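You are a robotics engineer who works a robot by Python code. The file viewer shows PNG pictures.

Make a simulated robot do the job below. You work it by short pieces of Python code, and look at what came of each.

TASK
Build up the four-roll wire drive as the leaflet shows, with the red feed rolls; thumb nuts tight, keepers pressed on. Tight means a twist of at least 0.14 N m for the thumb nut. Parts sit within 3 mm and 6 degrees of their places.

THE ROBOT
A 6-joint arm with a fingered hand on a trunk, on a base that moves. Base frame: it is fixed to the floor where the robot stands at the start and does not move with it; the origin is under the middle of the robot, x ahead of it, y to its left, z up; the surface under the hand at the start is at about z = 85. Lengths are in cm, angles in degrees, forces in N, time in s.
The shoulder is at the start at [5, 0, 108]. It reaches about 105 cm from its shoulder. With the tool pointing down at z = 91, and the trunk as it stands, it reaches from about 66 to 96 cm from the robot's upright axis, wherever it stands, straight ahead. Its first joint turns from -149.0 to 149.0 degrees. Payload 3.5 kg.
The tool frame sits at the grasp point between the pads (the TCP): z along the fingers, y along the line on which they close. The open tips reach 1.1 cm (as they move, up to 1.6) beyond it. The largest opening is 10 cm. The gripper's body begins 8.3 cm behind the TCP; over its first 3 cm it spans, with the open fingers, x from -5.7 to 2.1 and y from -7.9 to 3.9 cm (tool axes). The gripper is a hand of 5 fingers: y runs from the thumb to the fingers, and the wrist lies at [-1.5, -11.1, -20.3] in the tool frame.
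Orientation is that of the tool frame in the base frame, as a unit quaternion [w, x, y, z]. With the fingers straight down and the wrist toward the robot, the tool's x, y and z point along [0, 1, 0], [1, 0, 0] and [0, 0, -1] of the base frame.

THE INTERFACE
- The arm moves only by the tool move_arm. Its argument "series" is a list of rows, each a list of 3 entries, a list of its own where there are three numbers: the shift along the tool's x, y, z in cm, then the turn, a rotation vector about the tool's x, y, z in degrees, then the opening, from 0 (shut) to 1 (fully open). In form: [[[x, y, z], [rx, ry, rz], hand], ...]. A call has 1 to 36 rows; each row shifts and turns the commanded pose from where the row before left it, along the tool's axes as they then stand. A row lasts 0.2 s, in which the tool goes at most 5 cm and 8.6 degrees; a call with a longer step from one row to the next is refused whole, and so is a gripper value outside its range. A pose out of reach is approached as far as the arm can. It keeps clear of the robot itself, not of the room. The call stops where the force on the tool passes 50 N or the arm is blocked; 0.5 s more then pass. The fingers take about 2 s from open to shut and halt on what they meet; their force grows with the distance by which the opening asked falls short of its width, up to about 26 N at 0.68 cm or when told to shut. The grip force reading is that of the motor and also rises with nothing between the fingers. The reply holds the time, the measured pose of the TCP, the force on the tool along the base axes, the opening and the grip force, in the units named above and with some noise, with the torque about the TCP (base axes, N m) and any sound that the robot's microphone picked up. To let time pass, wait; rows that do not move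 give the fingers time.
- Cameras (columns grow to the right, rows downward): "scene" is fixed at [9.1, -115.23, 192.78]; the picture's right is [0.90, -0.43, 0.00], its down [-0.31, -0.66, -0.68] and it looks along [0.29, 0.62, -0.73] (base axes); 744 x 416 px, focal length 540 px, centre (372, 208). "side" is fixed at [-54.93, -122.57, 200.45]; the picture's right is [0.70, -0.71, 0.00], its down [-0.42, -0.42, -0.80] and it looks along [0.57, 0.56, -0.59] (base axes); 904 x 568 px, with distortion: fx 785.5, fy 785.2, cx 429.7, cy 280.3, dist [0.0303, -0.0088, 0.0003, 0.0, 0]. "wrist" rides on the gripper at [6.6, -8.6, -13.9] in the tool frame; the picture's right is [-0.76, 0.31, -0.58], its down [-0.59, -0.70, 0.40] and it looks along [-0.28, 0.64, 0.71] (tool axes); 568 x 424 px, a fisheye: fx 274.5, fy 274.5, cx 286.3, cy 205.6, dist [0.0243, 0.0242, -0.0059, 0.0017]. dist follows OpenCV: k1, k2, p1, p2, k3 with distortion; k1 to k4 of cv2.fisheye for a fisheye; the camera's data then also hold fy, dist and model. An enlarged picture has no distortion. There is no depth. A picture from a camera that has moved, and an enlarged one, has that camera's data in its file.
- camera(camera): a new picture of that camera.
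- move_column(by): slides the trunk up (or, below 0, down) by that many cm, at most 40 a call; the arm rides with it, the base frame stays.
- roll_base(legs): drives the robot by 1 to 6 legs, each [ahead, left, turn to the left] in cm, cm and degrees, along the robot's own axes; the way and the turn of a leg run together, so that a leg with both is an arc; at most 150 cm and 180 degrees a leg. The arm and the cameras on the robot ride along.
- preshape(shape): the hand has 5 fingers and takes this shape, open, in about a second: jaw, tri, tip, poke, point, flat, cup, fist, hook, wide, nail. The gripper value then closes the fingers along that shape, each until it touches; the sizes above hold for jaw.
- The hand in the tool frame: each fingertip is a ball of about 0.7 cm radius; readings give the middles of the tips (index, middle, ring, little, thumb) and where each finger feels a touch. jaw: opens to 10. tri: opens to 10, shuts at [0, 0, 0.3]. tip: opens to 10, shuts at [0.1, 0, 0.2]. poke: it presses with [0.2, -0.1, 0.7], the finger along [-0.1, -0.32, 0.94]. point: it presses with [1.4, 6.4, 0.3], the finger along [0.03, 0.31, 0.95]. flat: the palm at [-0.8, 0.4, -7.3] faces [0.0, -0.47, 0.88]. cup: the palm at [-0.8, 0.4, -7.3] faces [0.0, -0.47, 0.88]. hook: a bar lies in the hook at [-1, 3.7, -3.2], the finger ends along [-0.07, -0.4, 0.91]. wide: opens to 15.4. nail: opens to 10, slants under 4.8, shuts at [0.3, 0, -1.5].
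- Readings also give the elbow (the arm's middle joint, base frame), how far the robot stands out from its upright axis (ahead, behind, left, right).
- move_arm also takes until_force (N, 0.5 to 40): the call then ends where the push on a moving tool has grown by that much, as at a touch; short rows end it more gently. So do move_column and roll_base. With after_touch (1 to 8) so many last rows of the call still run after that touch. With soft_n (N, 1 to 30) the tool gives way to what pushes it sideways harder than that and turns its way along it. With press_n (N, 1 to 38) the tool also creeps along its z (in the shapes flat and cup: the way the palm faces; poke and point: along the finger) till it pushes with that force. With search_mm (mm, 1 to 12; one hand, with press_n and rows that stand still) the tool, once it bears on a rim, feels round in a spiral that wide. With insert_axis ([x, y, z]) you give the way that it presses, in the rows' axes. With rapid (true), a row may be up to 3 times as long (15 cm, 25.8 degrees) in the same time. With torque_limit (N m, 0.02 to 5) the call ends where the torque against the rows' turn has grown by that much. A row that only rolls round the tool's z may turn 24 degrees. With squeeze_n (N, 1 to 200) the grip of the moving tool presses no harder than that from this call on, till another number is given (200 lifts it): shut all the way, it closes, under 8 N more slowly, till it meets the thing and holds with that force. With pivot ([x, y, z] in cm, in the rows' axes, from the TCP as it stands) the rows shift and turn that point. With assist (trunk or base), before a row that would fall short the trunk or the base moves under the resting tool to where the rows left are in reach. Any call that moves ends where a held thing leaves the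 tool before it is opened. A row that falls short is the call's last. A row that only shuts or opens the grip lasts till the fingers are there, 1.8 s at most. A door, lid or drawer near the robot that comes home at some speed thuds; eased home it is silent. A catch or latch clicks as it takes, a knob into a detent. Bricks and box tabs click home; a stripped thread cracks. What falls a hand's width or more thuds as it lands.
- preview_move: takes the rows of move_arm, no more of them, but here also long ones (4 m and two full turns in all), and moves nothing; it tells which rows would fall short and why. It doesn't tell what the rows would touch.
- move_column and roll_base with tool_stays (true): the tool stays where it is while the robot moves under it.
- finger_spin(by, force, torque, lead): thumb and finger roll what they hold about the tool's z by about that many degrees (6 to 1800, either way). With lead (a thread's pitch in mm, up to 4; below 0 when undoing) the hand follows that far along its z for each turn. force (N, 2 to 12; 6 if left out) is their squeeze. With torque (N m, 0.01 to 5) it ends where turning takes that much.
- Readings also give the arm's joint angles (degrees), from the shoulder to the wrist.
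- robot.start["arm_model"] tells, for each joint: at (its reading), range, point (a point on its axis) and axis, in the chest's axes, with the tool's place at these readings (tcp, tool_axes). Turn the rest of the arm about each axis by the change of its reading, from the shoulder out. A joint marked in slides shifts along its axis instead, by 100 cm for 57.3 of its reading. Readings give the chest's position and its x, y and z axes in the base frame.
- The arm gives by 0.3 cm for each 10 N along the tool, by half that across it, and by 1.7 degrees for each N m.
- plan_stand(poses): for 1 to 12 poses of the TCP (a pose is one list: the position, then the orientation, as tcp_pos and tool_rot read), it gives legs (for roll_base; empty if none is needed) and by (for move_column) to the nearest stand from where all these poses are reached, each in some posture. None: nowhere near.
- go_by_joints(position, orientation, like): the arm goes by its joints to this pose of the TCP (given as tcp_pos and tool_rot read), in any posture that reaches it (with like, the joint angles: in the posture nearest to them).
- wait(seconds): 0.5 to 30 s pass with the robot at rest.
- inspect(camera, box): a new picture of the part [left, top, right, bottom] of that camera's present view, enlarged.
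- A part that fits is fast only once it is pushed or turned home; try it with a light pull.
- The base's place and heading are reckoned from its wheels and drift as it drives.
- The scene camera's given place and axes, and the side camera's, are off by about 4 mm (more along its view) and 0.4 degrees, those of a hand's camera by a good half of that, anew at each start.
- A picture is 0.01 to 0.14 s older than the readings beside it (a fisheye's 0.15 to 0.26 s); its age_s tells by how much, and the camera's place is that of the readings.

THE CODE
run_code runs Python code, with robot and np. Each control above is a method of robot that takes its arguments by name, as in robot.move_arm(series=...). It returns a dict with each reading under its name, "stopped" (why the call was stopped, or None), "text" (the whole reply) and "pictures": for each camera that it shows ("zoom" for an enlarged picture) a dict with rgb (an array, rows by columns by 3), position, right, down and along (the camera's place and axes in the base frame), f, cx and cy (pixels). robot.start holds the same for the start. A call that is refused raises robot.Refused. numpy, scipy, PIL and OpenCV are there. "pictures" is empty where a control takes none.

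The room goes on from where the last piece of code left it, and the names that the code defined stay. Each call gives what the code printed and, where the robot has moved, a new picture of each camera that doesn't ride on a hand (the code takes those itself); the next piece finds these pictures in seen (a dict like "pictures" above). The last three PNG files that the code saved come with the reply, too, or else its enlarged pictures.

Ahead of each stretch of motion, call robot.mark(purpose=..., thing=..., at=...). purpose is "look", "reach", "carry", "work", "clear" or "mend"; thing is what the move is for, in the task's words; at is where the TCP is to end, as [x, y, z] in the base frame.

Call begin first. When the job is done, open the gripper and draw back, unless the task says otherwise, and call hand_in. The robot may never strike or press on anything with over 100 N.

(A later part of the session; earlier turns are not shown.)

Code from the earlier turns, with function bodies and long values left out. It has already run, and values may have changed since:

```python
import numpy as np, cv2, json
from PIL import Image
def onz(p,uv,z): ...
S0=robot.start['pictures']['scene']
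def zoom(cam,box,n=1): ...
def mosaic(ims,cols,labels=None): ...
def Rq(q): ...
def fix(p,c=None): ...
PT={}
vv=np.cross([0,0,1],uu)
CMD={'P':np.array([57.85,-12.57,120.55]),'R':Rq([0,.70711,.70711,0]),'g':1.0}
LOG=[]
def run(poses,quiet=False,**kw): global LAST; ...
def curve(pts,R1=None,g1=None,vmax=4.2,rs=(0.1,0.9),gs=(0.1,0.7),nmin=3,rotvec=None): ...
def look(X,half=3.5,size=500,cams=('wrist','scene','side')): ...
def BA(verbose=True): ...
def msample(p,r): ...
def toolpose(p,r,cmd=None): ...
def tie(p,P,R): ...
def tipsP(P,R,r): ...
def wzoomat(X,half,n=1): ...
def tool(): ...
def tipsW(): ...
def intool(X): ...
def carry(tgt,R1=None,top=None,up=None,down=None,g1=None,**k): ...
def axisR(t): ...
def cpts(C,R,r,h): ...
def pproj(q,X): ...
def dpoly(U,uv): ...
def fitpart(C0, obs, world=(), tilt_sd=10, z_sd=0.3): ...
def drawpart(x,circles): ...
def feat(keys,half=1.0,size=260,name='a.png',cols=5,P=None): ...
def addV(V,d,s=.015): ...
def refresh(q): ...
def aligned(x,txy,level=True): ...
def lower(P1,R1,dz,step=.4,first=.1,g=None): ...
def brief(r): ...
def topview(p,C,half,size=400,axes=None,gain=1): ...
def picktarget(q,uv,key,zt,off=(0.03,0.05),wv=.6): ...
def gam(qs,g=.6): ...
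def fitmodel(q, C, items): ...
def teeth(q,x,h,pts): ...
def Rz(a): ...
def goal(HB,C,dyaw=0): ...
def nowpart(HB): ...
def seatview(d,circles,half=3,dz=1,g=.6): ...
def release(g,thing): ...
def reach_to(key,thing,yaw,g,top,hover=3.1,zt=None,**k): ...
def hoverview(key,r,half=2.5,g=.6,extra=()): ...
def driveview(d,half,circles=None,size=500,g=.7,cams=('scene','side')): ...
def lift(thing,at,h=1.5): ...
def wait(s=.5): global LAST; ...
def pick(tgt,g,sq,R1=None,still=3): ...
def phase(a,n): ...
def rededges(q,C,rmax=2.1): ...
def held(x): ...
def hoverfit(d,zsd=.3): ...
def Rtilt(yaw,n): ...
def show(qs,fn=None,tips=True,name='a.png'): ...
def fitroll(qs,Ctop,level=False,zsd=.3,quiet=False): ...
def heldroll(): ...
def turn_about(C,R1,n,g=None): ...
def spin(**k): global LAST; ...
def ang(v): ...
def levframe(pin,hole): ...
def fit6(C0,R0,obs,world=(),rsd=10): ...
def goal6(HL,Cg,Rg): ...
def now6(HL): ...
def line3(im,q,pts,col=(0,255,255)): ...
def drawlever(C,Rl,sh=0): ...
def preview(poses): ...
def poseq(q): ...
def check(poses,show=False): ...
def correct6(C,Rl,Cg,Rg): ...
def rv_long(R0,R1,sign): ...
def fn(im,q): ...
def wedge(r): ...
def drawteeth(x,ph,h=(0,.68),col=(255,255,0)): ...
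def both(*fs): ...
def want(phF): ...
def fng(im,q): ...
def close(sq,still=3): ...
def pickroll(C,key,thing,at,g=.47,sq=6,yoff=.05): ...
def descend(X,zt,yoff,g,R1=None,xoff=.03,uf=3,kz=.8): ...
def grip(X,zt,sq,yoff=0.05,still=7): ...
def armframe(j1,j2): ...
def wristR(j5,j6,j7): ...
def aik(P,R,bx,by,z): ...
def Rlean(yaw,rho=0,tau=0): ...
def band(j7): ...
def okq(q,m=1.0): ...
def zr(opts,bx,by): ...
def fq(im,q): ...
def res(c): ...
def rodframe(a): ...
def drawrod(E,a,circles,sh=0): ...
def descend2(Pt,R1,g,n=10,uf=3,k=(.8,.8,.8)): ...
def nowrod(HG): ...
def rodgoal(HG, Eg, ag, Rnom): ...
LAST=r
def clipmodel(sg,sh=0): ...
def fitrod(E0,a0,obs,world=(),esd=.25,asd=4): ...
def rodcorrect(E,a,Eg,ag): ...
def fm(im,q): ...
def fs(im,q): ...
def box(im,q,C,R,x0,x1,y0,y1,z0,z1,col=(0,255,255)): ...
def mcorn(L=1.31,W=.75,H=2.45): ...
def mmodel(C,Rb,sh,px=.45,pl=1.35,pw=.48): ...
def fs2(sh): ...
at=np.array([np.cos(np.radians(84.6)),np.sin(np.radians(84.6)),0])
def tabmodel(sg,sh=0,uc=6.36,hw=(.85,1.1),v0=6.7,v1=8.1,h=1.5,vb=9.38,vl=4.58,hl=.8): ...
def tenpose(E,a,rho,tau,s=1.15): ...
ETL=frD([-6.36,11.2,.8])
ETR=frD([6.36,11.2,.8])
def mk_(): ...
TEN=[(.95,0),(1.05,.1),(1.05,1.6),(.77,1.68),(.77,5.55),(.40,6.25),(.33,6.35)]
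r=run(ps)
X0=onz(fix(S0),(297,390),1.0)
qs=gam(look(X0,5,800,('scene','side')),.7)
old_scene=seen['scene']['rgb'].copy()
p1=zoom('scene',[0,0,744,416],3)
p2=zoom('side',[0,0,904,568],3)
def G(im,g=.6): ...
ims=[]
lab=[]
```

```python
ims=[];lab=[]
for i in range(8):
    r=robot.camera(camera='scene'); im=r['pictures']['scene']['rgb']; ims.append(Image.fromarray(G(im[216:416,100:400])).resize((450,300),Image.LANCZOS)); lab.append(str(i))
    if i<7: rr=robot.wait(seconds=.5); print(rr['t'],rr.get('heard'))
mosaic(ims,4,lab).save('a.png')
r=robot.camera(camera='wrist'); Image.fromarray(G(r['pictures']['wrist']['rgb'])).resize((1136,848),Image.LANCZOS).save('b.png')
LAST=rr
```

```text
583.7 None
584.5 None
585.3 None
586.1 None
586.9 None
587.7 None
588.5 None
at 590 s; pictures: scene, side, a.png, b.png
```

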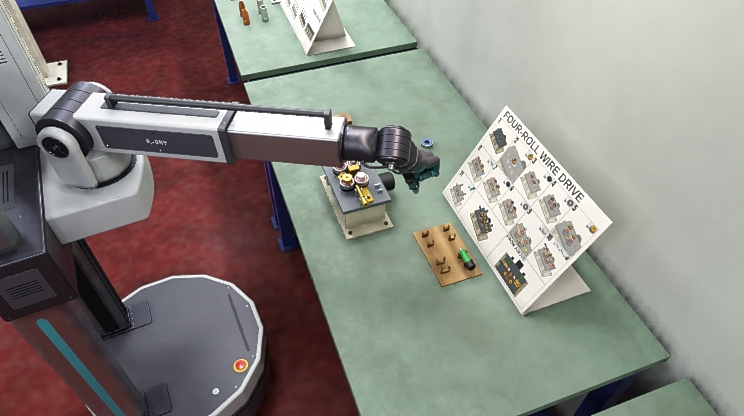

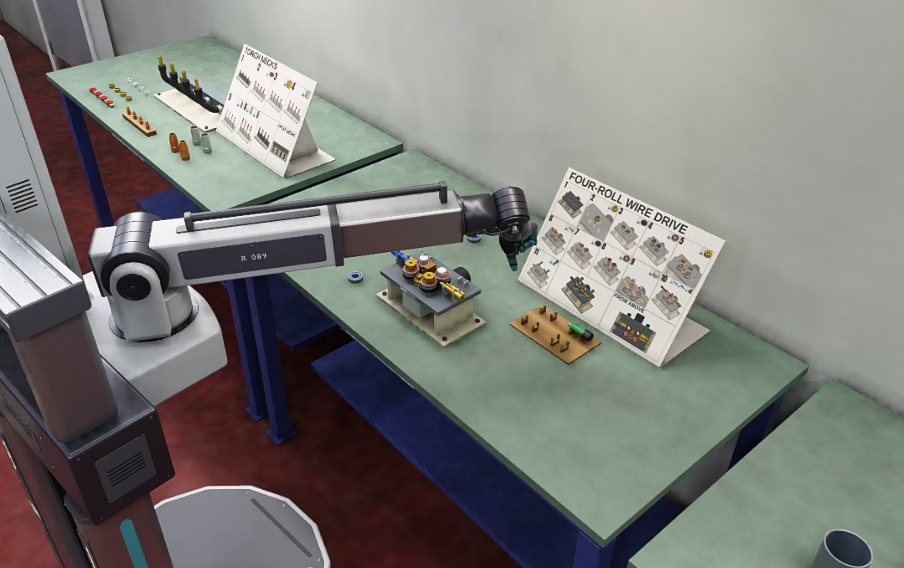

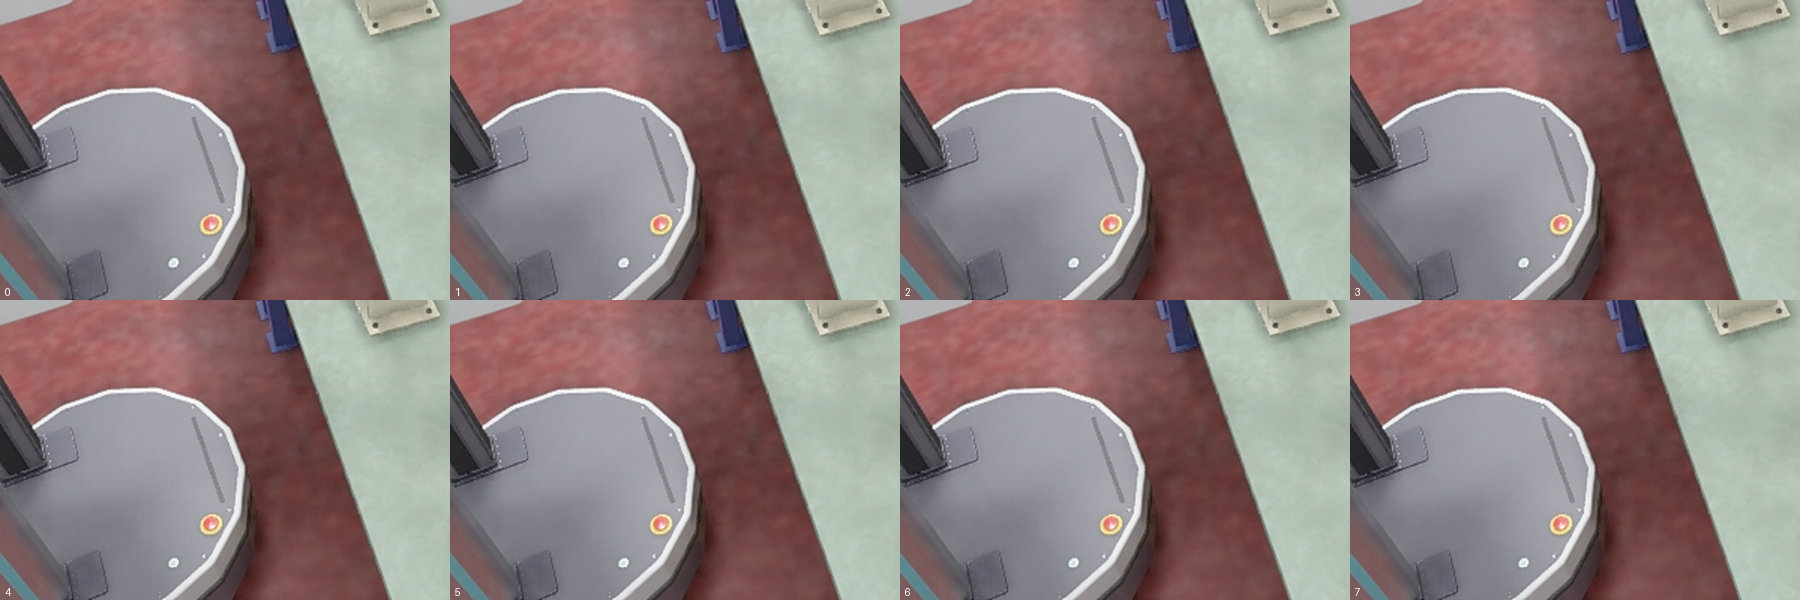

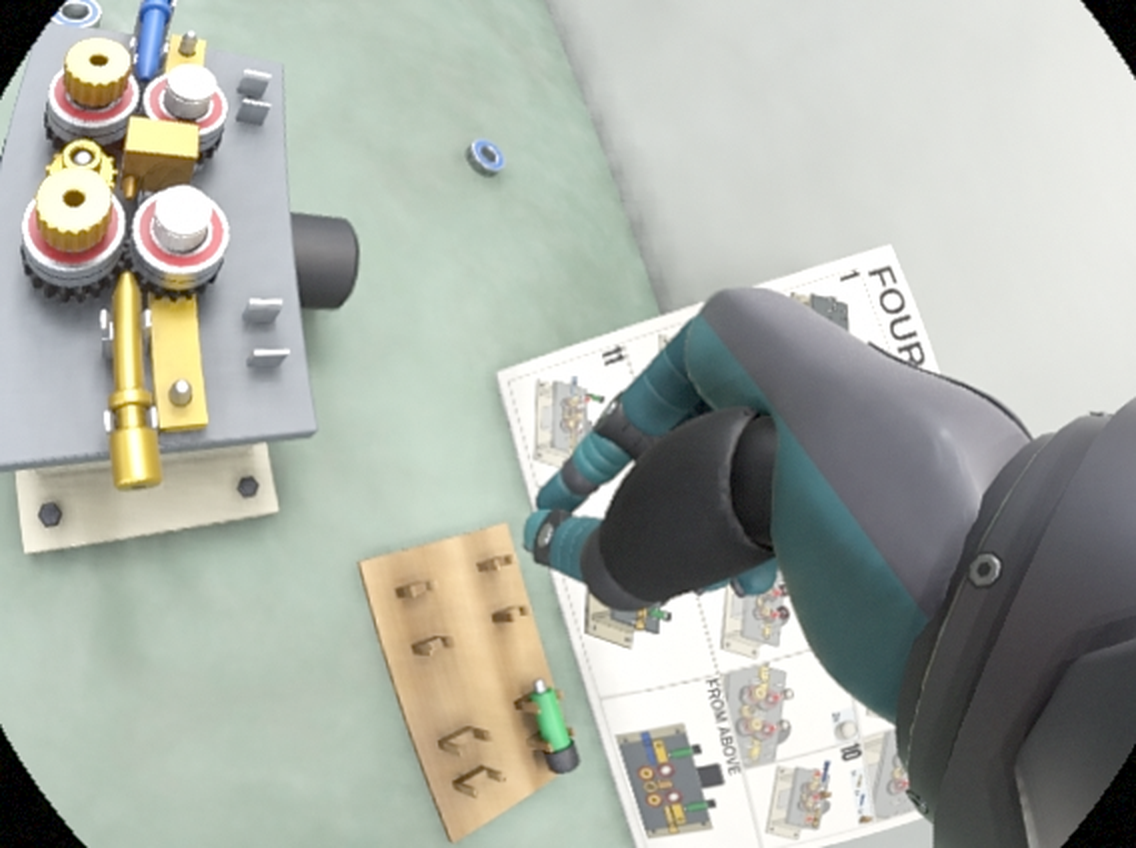

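```python
for i,r in enumerate(LOG):
    if r.get('gripper_force',0)>2 or (r.get('stopped') and 'left' in r['stopped']):
        ft=r['fingertips']; tc=r.get('touch') or [None]*5
        f=lambda v:'-' if v is None else '%.2f,%.2f,%.2f'%tuple(v)
        print(r['t'],r['shape'],'F',r['gripper_force'],'w',r['gripper_width'],'P',np.round(r['tcp_pos']).astype(int).tolist(),'I',f(ft[0]),('M '+f(ft[1])) if r['shape'] not in('tip','nail') else '','T',f(ft[4]),'|',f(tc[0]),'/',f(tc[1]),'/',f(tc[4]),'LEFT' if (r.get('stopped') and 'left' in r['stopped']) else '')
```

```text
0.42 P [50, -18, 97] I 0.07,1.20,0.34  T -0.05,-0.83,0.27 | 0.22,0.82,0.29 / - / 0.17,-0.13,0.35 
318.1 tip F 5.7 w 1.37 P [50, -18, 96] I 0.05,1.29,0.27  T 0.09,-0.68,0.35 | 0.22,0.78,0.26 / - / 0.22,-0.20,0.29 
329.8 tip F 3.7 w 0.87 P [46, -43, 87] I 0.03,1.27,0.29  T 0.06,-0.75,0.33 | -0.05,0.82,0.25 / - / 0.12,-0.39,0.50 
331.0 tip F 3.4 w 1.33 P [46, -43, 88] I 0.18,1.28,0.38  T 0.06,-0.75,0.33 | 0.03,0.77,0.28 / - / 0.00,-0.32,0.40 
338.2 tip F 3.6 w 0.6 P [50, -24, 99] I 0.18,1.28,0.38  T 0.14,-0.80,0.28 | -0.06,0.80,0.30 / - / 0.03,-0.32,0.28 
339.5 tip F 3.2 w 0.6 P [50, -23, 98] I 0.18,1.28,0.38  T 0.14,-0.80,0.28 | -0.03,0.81,0.33 / - / 0.01,-0.38,0.30 
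340.8 tip F 3.0 w 0.6 P [50, -24, 97] I 0.18,1.28,0.38  T 0.14,-0.80,0.28 | 0.03,0.85,0.27 / - / 0.02,-0.29,0.27 
342.7 tip F 5.3 w 1.47 P [50, -23, 96] I 0.18,1.28,0.38  T 0.09,-0.67,0.26 | 0.03,0.82,0.26 / - / 0.05,-0.20,0.33 
358.6 tip F 3.6 w 1.53 P [74, -24, 87] I 0.09,1.61,0.38  T 0.04,-1.38,0.28 | 0.15,1.20,0.52 / - / 0.02,-1.47,1.16 
359.9 tip F 3.7 w 1.49 P [74, -24, 89] I 0.09,1.61,0.38  T -0.01,-1.48,0.31 | 0.24,1.15,0.45 / - / 0.01,-1.54,1.13 
362.0 tip F 1.6 w 0.11 P [64, -21, 101] I 0.20,0.42,0.10  T 0.02,-0.85,0.35 | - / - / - LEFT
374.2 tri F 4.6 w 1.47 P [69, 2, 87] I 0.90,1.04,0.25 M -0.91,1.55,0.41 T 0.12,-1.72,0.28 | 0.50,0.56,0.28 / -0.40,1.65,1.15 / -0.10,-1.56,1.05 
377.1 tri F 4.6 w 1.24 P [69, 2, 87] I 0.90,1.30,0.22 M -0.90,1.04,0.28 T 0.05,-1.35,0.31 | 0.59,0.84,0.26 / -0.58,0.56,0.30 / -0.02,-0.85,0.27 
378.4 tri F 5.4 w 1.15 P [69, 2, 89] I 0.90,1.30,0.22 M -0.97,1.08,0.42 T 0.05,-1.35,0.31 | 0.60,0.83,0.33 / -0.39,0.59,0.43 / -0.05,-0.77,0.25 
382.5 tri F 7.4 w 1.15 P [50, -18, 100] I 0.81,1.25,0.28 M -0.70,0.98,0.26 T 0.05,-1.35,0.31 | 0.50,0.82,0.28 / -0.48,0.64,0.26 / -0.03,-0.74,0.33 
385.5 tri F 7.2 w 1.14 P [50, -18, 97] I 0.81,1.25,0.28 M -0.70,0.98,0.26 T 0.05,-1.35,0.31 | 0.48,0.82,0.33 / -0.51,0.55,0.37 / -0.03,-0.74,0.32 
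396.2 tri F 3.9 w 1.26 P [41, -61, 87] I 0.91,0.85,0.35 M -0.78,1.36,0.35 T -0.03,-1.74,0.29 | 0.54,0.42,0.28 / - / 0.07,-0.99,0.22 
397.9 tri F 6.8 w 1.28 P [41, -61, 87] I 0.76,1.13,0.27 M -0.89,1.29,0.39 T 0.06,-1.45,0.31 | 0.54,0.73,0.32 / -0.66,0.78,0.42 / 0.11,-0.83,0.31 
399.0 tri F 6.8 w 1.0 P [41, -61, 88] I 0.87,1.00,0.26 M -0.89,1.29,0.39 T -0.12,-1.43,0.36 | 0.50,0.65,0.34 / -0.60,0.86,0.41 / 0.01,-0.74,0.33 
403.8 tri F 7.2 w 1.0 P [50, -24, 100] I 0.87,1.00,0.26 M -0.89,1.29,0.39 T 0.00,-1.44,0.20 | 0.58,0.50,0.28 / -0.64,0.82,0.43 / 0.05,-0.77,0.28 
406.8 tri F 6.8 w 1.19 P [50, -24, 97] I 0.82,1.01,0.27 M -0.93,1.15,0.25 T 0.00,-1.44,0.20 | 0.62,0.63,0.32 / -0.61,0.69,0.33 / -0.10,-0.92,0.36 
418.2 tri F 5.8 w 3.31 P [40, -69, 86] I 0.94,2.00,0.30 M -0.85,2.14,0.30 T 0.03,-2.35,0.24 | 0.51,1.60,0.27 / -0.57,1.71,0.33 / 0.11,-2.15,0.63 
419.4 tri F 5.9 w 3.3 P [40, -69, 88] I 0.91,2.08,0.36 M -0.85,2.14,0.30 T 0.03,-2.35,0.24 | 0.71,1.56,0.29 / -0.64,1.75,0.32 / -0.03,-1.82,0.25 
424.6 tri F 6.5 w 3.04 P [49, -24, 99] I 0.86,2.08,0.38 M -0.84,2.15,0.33 T 0.03,-2.35,0.24 | 0.58,1.61,0.38 / -0.61,1.66,0.34 / 0.01,-1.74,0.21 
426.9 tri F 6.0 w 3.07 P [50, -24, 97] I 0.86,2.08,0.38 M -0.83,2.12,0.34 T 0.04,-2.48,0.16 | 0.65,1.57,0.40 / -0.58,1.70,0.34 / -0.01,-1.85,0.18 
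437.1 tri F 5.6 w 2.66 P [42, 14, 86] I 0.98,1.70,0.36 M -0.82,1.94,0.39 T -0.02,-2.76,0.31 | 0.78,1.24,0.48 / -0.72,1.44,0.42 / -0.05,-2.23,0.39 
438.3 tri F 6.2 w 2.66 P [43, 14, 88] I 0.98,1.70,0.36 M -0.82,1.94,0.39 T 0.01,-2.61,0.28 | 0.75,1.24,0.42 / -0.68,1.38,0.42 / -0.06,-2.08,0.34 
442.2 tri F 5.9 w 2.52 P [50, -18, 99] I 0.98,1.70,0.36 M -0.94,1.95,0.45 T 0.01,-2.74,0.29 | 0.82,1.22,0.41 / -0.77,1.43,0.49 / -0.11,-2.04,0.31 
444.5 tri F 6.4 w 2.51 P [50, -18, 97] I 0.98,1.70,0.36 M -0.94,1.95,0.45 T 0.01,-2.74,0.29 | 0.78,1.20,0.39 / -0.80,1.32,0.40 / -0.04,-2.03,0.26 
454.8 tri F 8.1 w 1.14 P [33, -55, 86] I 0.86,1.20,0.30 M -0.90,1.31,0.42 T 0.00,-1.48,0.30 | 0.64,0.82,0.41 / -0.53,0.88,0.23 / 0.05,-0.89,0.28 
456.1 tri F 8.9 w 1.41 P [33, -55, 88] I 0.74,1.35,0.30 M -0.97,1.27,0.27 T 0.11,-1.34,0.11 | 0.63,0.91,0.33 / -0.60,0.84,0.33 / -0.01,-0.87,0.32 
460.2 tri F 9.0 w 1.49 P [50, -24, 100] I 0.82,1.23,0.35 M -0.77,1.26,0.38 T -0.06,-1.41,0.17 | 0.66,0.97,0.31 / -0.50,0.93,0.33 / -0.02,-0.89,0.31 
462.3 tri F 8.9 w 1.44 P [49, -24, 98] I 0.83,1.25,0.32 M -0.88,1.27,0.29 T -0.06,-1.41,0.17 | 0.65,0.86,0.32 / -0.52,0.90,0.25 / 0.03,-0.97,0.32 
463.6 tri F 8.9 w 1.31 P [49, -24, 98] I 0.96,1.18,0.27 M -0.86,1.08,0.33 T 0.04,-1.43,0.32 | 0.64,0.76,0.33 / -0.98,0.95,0.71 / 0.12,-1.12,0.49 
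464.9 tri F 8.7 w 1.12 P [49, -24, 98] I 0.96,1.18,0.27 M -0.96,1.17,0.45 T 0.02,-1.41,0.26 | 0.66,0.85,0.35 / -0.92,1.03,0.71 / 0.05,-0.93,0.35 
466.0 tri F 9.6 w 1.12 P [49, -24, 98] I 0.90,1.32,0.33 M -0.94,1.23,0.39 T 0.02,-1.41,0.26 | 0.64,0.91,0.44 / -0.66,0.94,0.33 / 0.03,-0.89,0.32 
466.7 tri F 8.9 w 1.13 P [49, -24, 98] I 0.94,1.14,0.27 M -0.92,1.29,0.41 T 0.02,-1.41,0.26 | 0.60,0.88,0.40 / -0.61,0.84,0.32 / -0.02,-0.92,0.30 
478.1 tri F 6.0 w 1.08 P [88, -16, 86] I 0.78,1.16,0.31 M -0.86,1.09,0.41 T 0.04,-1.63,0.32 | 0.55,0.80,0.31 / -0.56,0.62,0.26 / 0.08,-0.99,0.34 
479.4 tri F 6.2 w 1.08 P [87, -16, 87] I 0.78,1.16,0.31 M -0.86,1.09,0.41 T 0.04,-1.63,0.32 | 0.62,0.79,0.31 / -0.54,0.64,0.27 / -0.03,-1.05,0.31 
483.0 tri F 6.6 w 0.97 P [50, -17, 100] I 0.86,1.14,0.27 M -0.83,0.98,0.38 T -0.13,-1.63,0.21 | 0.63,0.67,0.31 / -0.60,0.60,0.25 / -0.10,-1.07,0.33 
484.9 tri F 6.2 w 0.97 P [50, -18, 98] I 0.86,1.14,0.27 M -0.83,0.98,0.38 T 0.00,-1.69,0.34 | 0.64,0.73,0.32 / -0.64,0.58,0.28 / 0.01,-1.04,0.31 
486.4 tri F 9.3 w 1.31 P [50, -18, 98] I 0.94,1.10,0.28 M -0.88,0.84,0.23 T -0.15,-1.76,0.32 | 0.65,0.58,0.21 / -0.95,0.68,0.77 / -0.04,-1.31,0.41 
487.8 tri F 6.3 w 0.98 P [50, -18, 98] I 0.91,1.19,0.29 M -0.89,1.04,0.41 T 0.04,-1.62,0.24 | 0.64,0.68,0.32 / -0.57,0.56,0.29 / 0.03,-1.05,0.35 
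488.5 tri F 6.1 w 0.97 P [50, -18, 98] I 0.91,1.19,0.29 M -0.89,1.04,0.41 T 0.04,-1.62,0.24 | 0.60,0.68,0.30 / -0.71,0.56,0.42 / 0.07,-1.06,0.29 
500.9 tip F 7.9 w 1.09 P [60, -44, 87] I 0.13,1.11,0.27  T 0.06,-1.38,0.21 | 0.09,0.79,0.32 / - / 0.01,-0.78,0.15 
502.2 tip F 8.1 w 1.09 P [59, -44, 89] I 0.13,1.11,0.27  T 0.06,-1.38,0.21 | 0.11,0.80,0.33 / - / -0.10,-0.82,0.19 
508.5 tip F 7.5 w 1.06 P [55, -14, 101] I 0.13,1.11,0.27  T -0.01,-1.38,0.16 | 0.08,0.66,0.22 / - / 0.02,-0.88,0.12 
511.5 tip F 7.9 w 1.03 P [49, -10, 98] I 0.13,1.11,0.27  T 0.08,-1.29,0.27 | 0.11,0.69,0.28 / - / 0.09,-0.79,0.25 
513.8 tip F 7.7 w 1.04 P [49, -10, 96] I 0.13,1.11,0.27  T 0.08,-1.29,0.27 | 0.05,0.65,0.33 / - / 0.04,-0.75,0.13 
522.9 tip F 7.6 w 2.21 P [60, 13, 89] I 0.07,1.81,0.38  T -0.08,-1.91,0.30 | 0.13,1.30,0.44 / - / 0.03,-1.35,0.15 
525.0 tip F 8.1 w 2.17 P [60, 13, 92] I 0.07,1.81,0.38  T -0.08,-1.91,0.30 | 0.09,1.39,0.39 / - / 0.04,-1.28,0.24 
529.6 tip F 7.8 w 2.11 P [49, -21, 100] I 0.00,1.88,0.44  T -0.08,-1.91,0.30 | -0.01,1.42,0.41 / - / 0.00,-1.27,0.35 
530.9 tip F 7.9 w 2.11 P [49, -21, 99] I 0.00,1.88,0.44  T -0.08,-1.91,0.30 | 0.07,1.41,0.38 / - / -0.01,-1.33,0.29 
533.2 tip F 7.7 w 2.11 P [49, -21, 98] I 0.00,1.88,0.44  T -0.08,-1.91,0.30 | -0.02,1.43,0.34 / - / 0.07,-1.35,0.24 
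546.5 tip F 10.4 w 1.16 P [66, -45, 87] I 0.18,1.21,0.31  T 0.03,-1.39,0.27 | 0.09,0.74,0.34 / - / 0.01,-0.84,0.24 
547.7 tip F 9.8 w 1.19 P [66, -45, 89] I 0.18,1.21,0.31  T 0.02,-1.36,0.23 | 0.07,0.68,0.35 / - / -0.01,-0.77,0.21 
553.3 tip F 10.6 w 1.01 P [47, -31, 98] I 0.27,1.12,0.26  T 0.06,-1.38,0.24 | 0.19,0.67,0.30 / - / 0.17,-0.86,0.18 
555.0 tip F 9.6 w 0.91 P [47, -31, 96] I 0.27,1.12,0.26  T 0.06,-1.38,0.24 | 0.21,0.70,0.29 / - / 0.12,-0.91,0.17 
565.4 tip F 10.0 w 2.12 P [59, -53, 88] I 0.08,1.54,0.31  T -0.03,-1.75,0.29 | 0.10,0.99,0.18 / - / 0.03,-1.05,0.42 
566.8 tip F 10.3 w 2.13 P [59, -53, 89] I 0.14,1.35,0.29  T 0.07,-1.64,0.30 | 0.07,0.98,0.20 / - / 0.13,-1.18,0.41 
569.8 tip F 0.1 w 0.26 P [58, -37, 102] I 0.29,0.47,0.17  T -0.02,-1.01,0.32 | - / - / - LEFT
at 590 s; pictures: none, as the robot has not moved
```

```python
n=0
for r in LOG:
    if r['shape']=='tri' and r['gripper_force']<1 and r['t']>430: print(r['t'],r['gripper_width'],r['fingertips'])
def tenpose3(E,a,rho,tau,s=.66):
    yaw=ang(a)-90; R=Rlean(yaw,rho,tau); return E+a*s-R@[0,0,.3],R
for nm,E_,a_ in (('g2',PT['g2End'],at),('R',ETR,-vv),('L',ETL,-vv)):
    P_,R_=tenpose3(E_,a_,0,-17); q=aik(P_,R_,-12.96,-3.64,120.3); print(nm,P_,q,okq(q))
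E2=PT['g2End']; ap=np.array([at[1],-at[0],0])
def posts(E,a,sh=0):
    n_=np.array([a[1],-a[0],0])
    def fn(im,q):
        s_=sh if q['src']['cam']=='wrist' else 0
        for s0,s1 in ((1.95,2.5),(4.5,5.05)):
            for l in (-1.1,1.1): line3(im,q,[E-s_+a*s0+n_*l+[0,0,-1.7],E-s_+a*s0+n_*l+[0,0,.6],E-s_+a*s1+n_*l+[0,0,.6],E-s_+a*s1+n_*l+[0,0,-1.7]],(255,0,0))
    return fn
qs=gam(look(E2+at*2.8,4.0,660),.6); show(qs,both(drawrod(E2,at,TEN,0),posts(E2,at)),tips=False)
```

```text
432.6 4.71 [[0.94, 3.02, 0.35], [-0.85, 3.04, 0.31], [-2.37, -1.67, -4.12], [-3.25, -1.6, -4.91], [0.11, -3.08, 0.26]]
434.6 4.68 [[0.94, 3.02, 0.35], [-0.85, 3.04, 0.31], [-2.37, -1.67, -4.12], [-3.25, -1.6, -4.91], [0.11, -3.08, 0.26]]
446.2 4.7 [[0.91, 3.0, 0.39], [-0.91, 2.96, 0.41], [-2.35, -1.72, -4.33], [-3.31, -1.7, -5.09], [0.0, -3.11, 0.27]]
450.7 2.9 [[0.87, 2.27, 0.47], [-0.96, 2.18, 0.31], [-2.39, -1.57, -4.09], [-3.43, -1.48, -4.94], [0.06, -2.24, 0.33]]
452.5 2.84 [[0.87, 2.27, 0.47], [-0.96, 2.18, 0.31], [-2.39, -1.57, -4.09], [-3.43, -1.48, -4.94], [0.01, -2.28, 0.3]]
468.4 2.99 [[0.95, 2.21, 0.43], [-0.93, 2.3, 0.41], [-2.41, -1.66, -4.21], [-3.32, -1.54, -5.13], [0.04, -2.32, 0.29]]
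471.6 2.99 [[0.95, 2.21, 0.43], [-0.93, 2.3, 0.41], [-2.41, -1.6, -4.13], [-3.25, -1.64, -4.92], [0.04, -2.32, 0.29]]
475.6 2.98 [[0.95, 2.21, 0.43], [-0.88, 2.19, 0.47], [-2.41, -1.6, -4.13], [-3.25, -1.64, -4.92], [0.04, -2.32, 0.29]]
490.3 3.01 [[0.87, 2.26, 0.49], [-0.91, 2.21, 0.35], [-2.39, -1.73, -4.11], [-3.31, -1.64, -4.83], [0.04, -2.45, 0.26]]
494.6 2.96 [[0.87, 2.26, 0.49], [-0.91, 2.21, 0.35], [-2.39, -1.73, -4.11], [-3.31, -1.64, -4.83], [0.05, -2.33, 0.28]]
g2 [ 64.89 -54.21  87.47] [ 35.93  80.4   77.85   9.2  -40.9  -41.08] True
R [ 55.8  -27.7   95.01] [  30.81   85.4    67.98   40.11  -89.23 -123.16] True
L [ 56.99 -15.03  95.01] [  20.37   85.08   63.58   40.4   -82.25 -115.4 ] True
at 593 s; pictures: a.png
```

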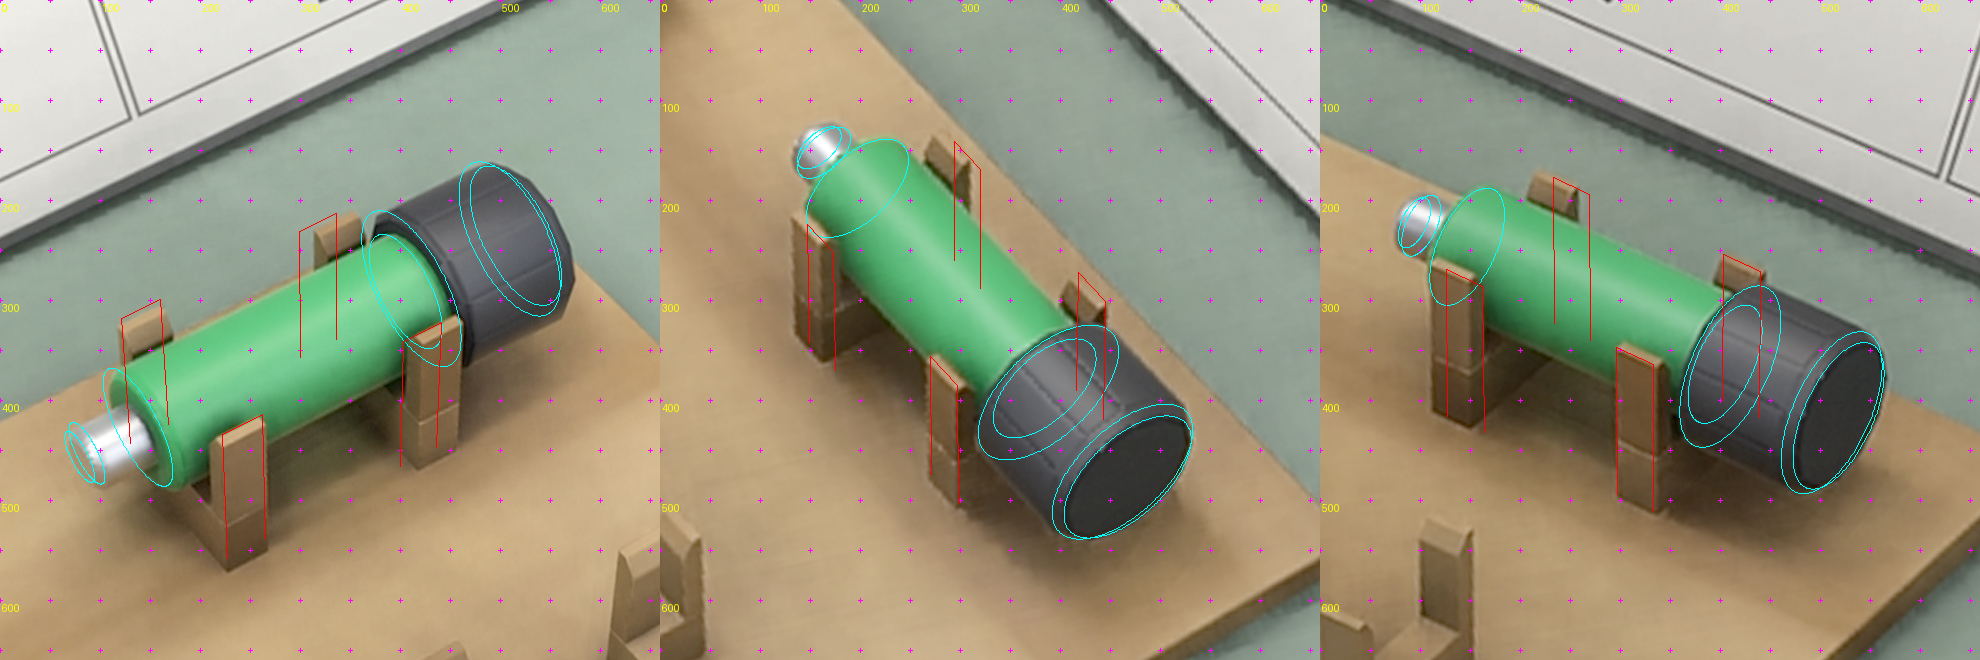

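```python
Pt2,Rt2=tenpose3(E2,at,0,-20,.68); print(Pt2)
robot.mark(purpose='reach',thing='tension unit',at=[float(v) for v in Pt2.round(1)])
r=robot.preshape(shape='tri'); LAST=r; LOG.append({k:v for k,v in r.items() if k!='pictures'}); CMD['g']=1.0
CMD['P']=np.array(r['tcp_pos'],float); CMD['R']=Rq(r['tool_rot']); brief(r)
Ph=Pt2+[0,0,3]
ps=curve([CMD['P']*.5+Ph*.5+[0,0,4.5],Ph+[0,0,8],Ph+[0,0,3],Ph],Rt2,.33,vmax=3.0,rs=(0,.8),gs=(0,.7)); print(len(ps),np.array([p[0] for p in ps]).round(1))
if check(ps+[(Pt2,Rt2,.33)]):
    r=run(ps); print(r['fingertips'])
    K2=E2+at*.68; print(tool()[0],intool(K2))
    qs=gam(look(E2+at*2.0+[0,0,.8],4.0,660),.6); show(qs,both(drawrod(E2,at,TEN,0)))
```

```text
[ 64.89 -54.17  87.46]
t=594.0 tcp_pos=[57.98, -37.42, 102.05] force=[0.0, -0.3, 0.1] ft_torque=[0.02, 0.0, -0.01] gripper_width=9.49 gripper_force=0.1 | err [0. 0. 0.] [0. 0. 0.] | tips [0.75, 5.21, 0.12] [0.04, -5.36, 0.41] | q [34.6, 91.7, 0.0, 11.9, 33.5, -73.8, -79.9] chestz 120.27 {}
11 [[ 58.2 -37.9 102. ]
 [ 58.8 -39.4 101.7]
 [ 59.8 -41.8 101.3]
 [ 60.9 -44.5 100.8]
 [ 62.  -47.2 100.1]
 [ 63.1 -49.8  99.2]
 [ 64.1 -52.2  97.7]
 [ 64.7 -53.7  95.2]
 [ 64.9 -54.1  92.6]
 [ 64.9 -54.2  91. ]
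 [ 64.9 -54.2  90.5]]
t=596.7 tcp_pos=[65.09, -54.17, 90.39] force=[-0.3, 0.4, -0.3] ft_torque=[-0.01, -0.03, -0.01] gripper_width=3.23 gripper_force=0.0 | err [ 0.2   0.   -0.07] [ 0.11 -0.14 -0.01] | tips [0.93, 2.25, 0.42] [-0.02, -2.48, 0.32] | q [34.9, 82.3, 0.0, 16.8, 5.3, -41.3, -38.9] chestz 120.27 {}
[[0.93, 2.25, 0.42], [-0.87, 2.34, 0.38], [-2.33, -1.68, -4.12], [-3.28, -1.61, -4.9], [-0.02, -2.48, 0.32]]
[ 65.02 -54.21  90.42] [ 1.03 -0.13  3.07]
at 597 s; pictures: scene, side, a.png
```

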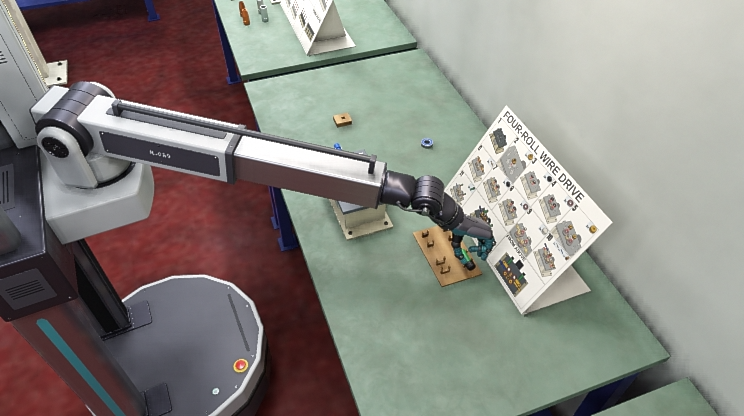

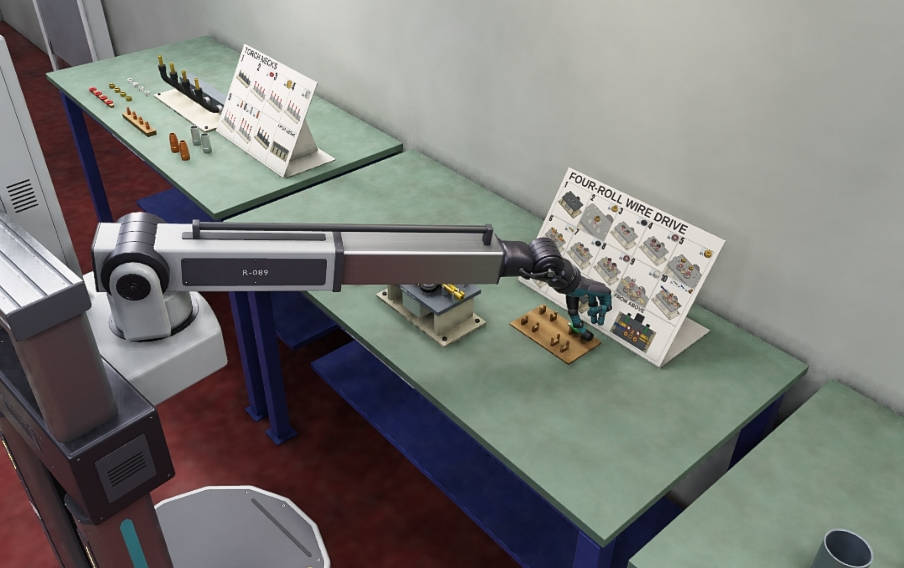

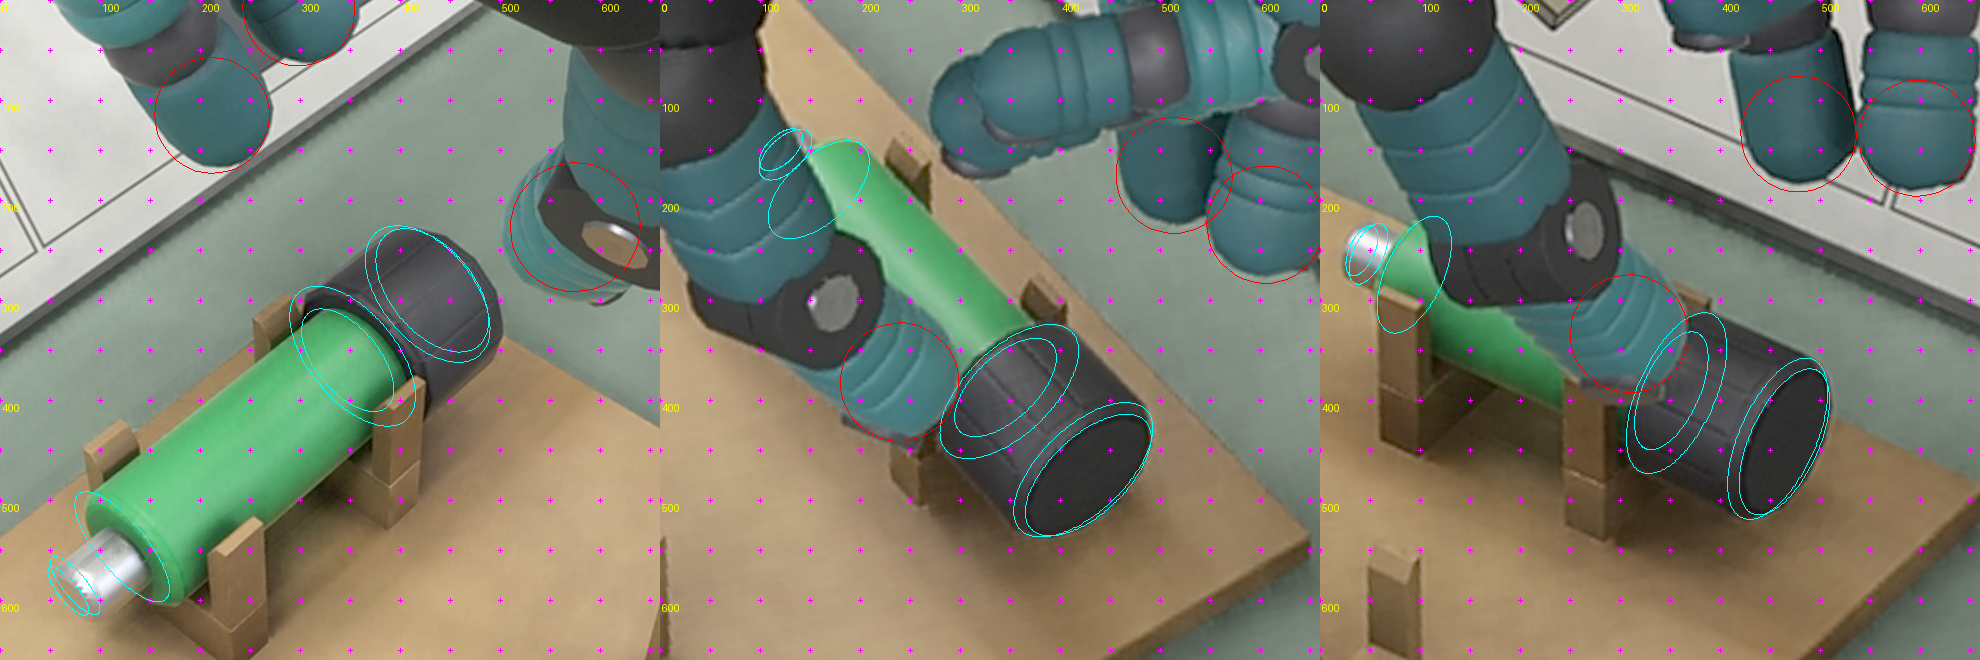

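```python
r=descend2(Pt2+[0,-.04,0],Rt2,.33); print(r['fingertips'])
def sl(X,E,a):
    d=np.array(X)-E; n_=np.array([a[1],-a[0],0]); n_/=np.linalg.norm(n_); return np.array([d@a,d@n_,d@np.cross(n_,a)])
print(tool()[0], intool(K2), r.get('touch')); print([sl(t,E2,at) for t in tipsW()[[0,1,4]]])
qs=gam(look(E2+at*1.2,3.2,660),.6); show(qs,drawrod(E2,at,TEN,0))
```

```text
t=599.1 tcp_pos=[64.95, -54.21, 87.41] force=[-0.2, -0.3, 0.1] ft_torque=[0.01, -0.02, -0.01] gripper_width=3.24 gripper_force=0.0 | err [ 0.16 -0.03 -0.09] [ 0.11 -0.14 -0.01] | tips [0.93, 2.25, 0.42] [-0.02, -2.48, 0.32] | q [35.0, 80.2, 0.0, 17.0, 5.6, -39.1, -39.3] chestz 120.26 {}
[[0.93, 2.25, 0.42], [-0.87, 2.34, 0.38], [-2.33, -1.68, -4.12], [-3.28, -1.61, -4.9], [-0.02, -2.48, 0.32]]
[ 64.9  -54.22  87.43] [ 0.03 -0.01  0.25] None
[array([ 1.47,  2.26, -0.46]), array([-0.21,  2.35,  0.19]), array([ 0.61, -2.47, -0.05])]
at 599 s; pictures: scene, side, a.png
```

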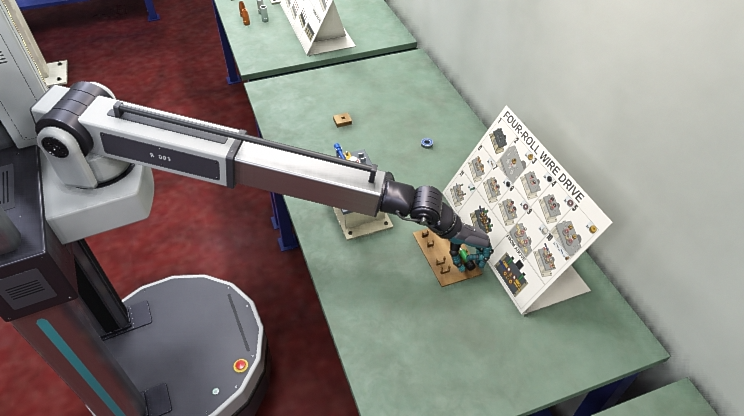

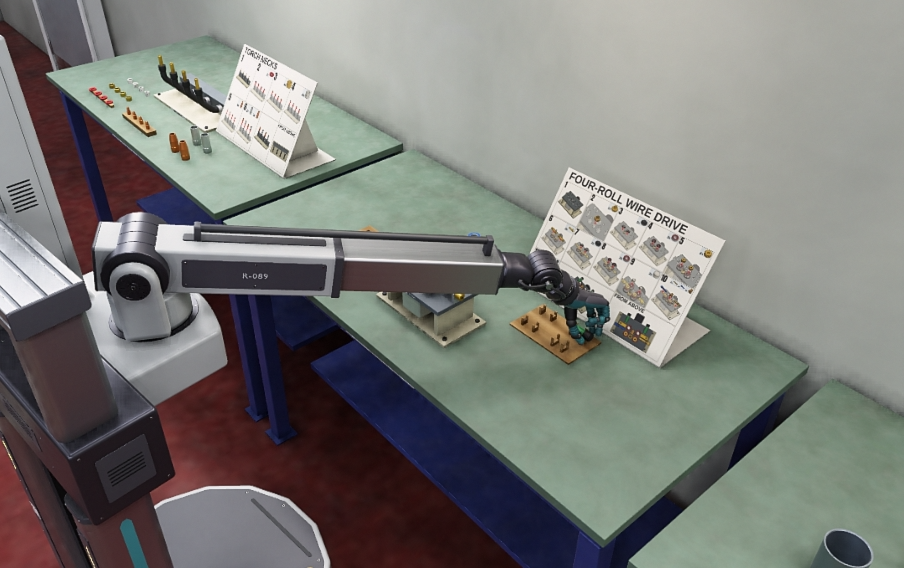

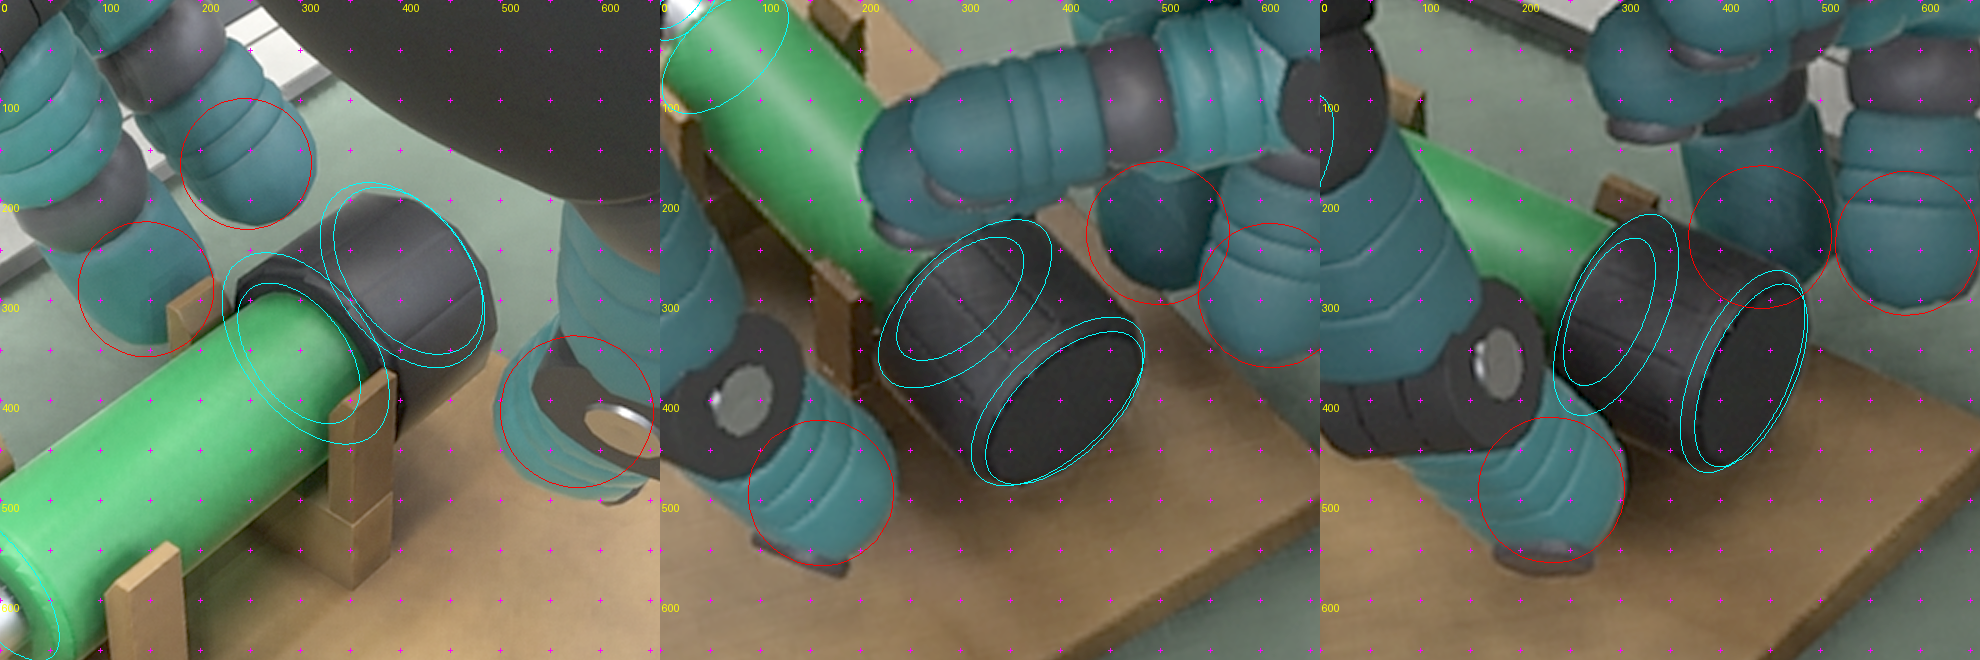

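```python
P2=CMD['P'].copy()
r=run([(P2,CMD['R'],0)]*9,squeeze_n=7); print(r['fingertips'],r.get('touch'))
def touchsl(E,a):
    P,R=tool(); print('tips',[sl(t,E,a) for t in tipsW()[[0,1,4]]]); print('touch',[None if t is None else sl(P+R@np.array(t),E,a) for t in (LAST.get('touch') or [None]*5)])
touchsl(E2,at)
qs=gam(look(E2+at*1.2,3.2,660),.6); show(qs,drawrod(E2,at,TEN,0))
```

```text
t=602.1 tcp_pos=[64.97, -54.23, 87.41] force=[0.3, -0.7, -0.2] ft_torque=[0.01, -0.02, -0.04] gripper_width=1.66 gripper_force=6.8 | err [ 0.18 -0.05 -0.09] [ 0.11 -0.14 -0.01] | tips [0.87, 1.43, 0.38] [0.18, -1.74, 0.28] | q [35.0, 80.2, 0.0, 17.0, 5.5, -39.1, -39.2] chestz 120.27 {'mean force': [0.83, -0.33, 0.14], 'touch': [[0.88, 0.92, -0.01], [-0.61, 0.93, 0.44], None, None, [0.1, -1.22, 0.3]]}
[[0.87, 1.43, 0.38], [-0.88, 1.36, 0.29], [-2.29, -1.98, -5.52], [-3.2, -1.73, -6.2], [0.18, -1.74, 0.28]] [[0.88, 0.92, -0.01], [-0.61, 0.93, 0.44], None, None, [0.1, -1.22, 0.3]]
tips [array([ 1.42,  1.46, -0.4 ]), array([-0.2 ,  1.38,  0.28]), array([ 0.8 , -1.71, -0.08])]
touch [array([ 1.56,  0.95, -0.04]), array([0.  , 0.96, 0.04]), None, None, array([ 0.72, -1.19, -0.07])]
at 602 s; pictures: scene, side, a.png
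```

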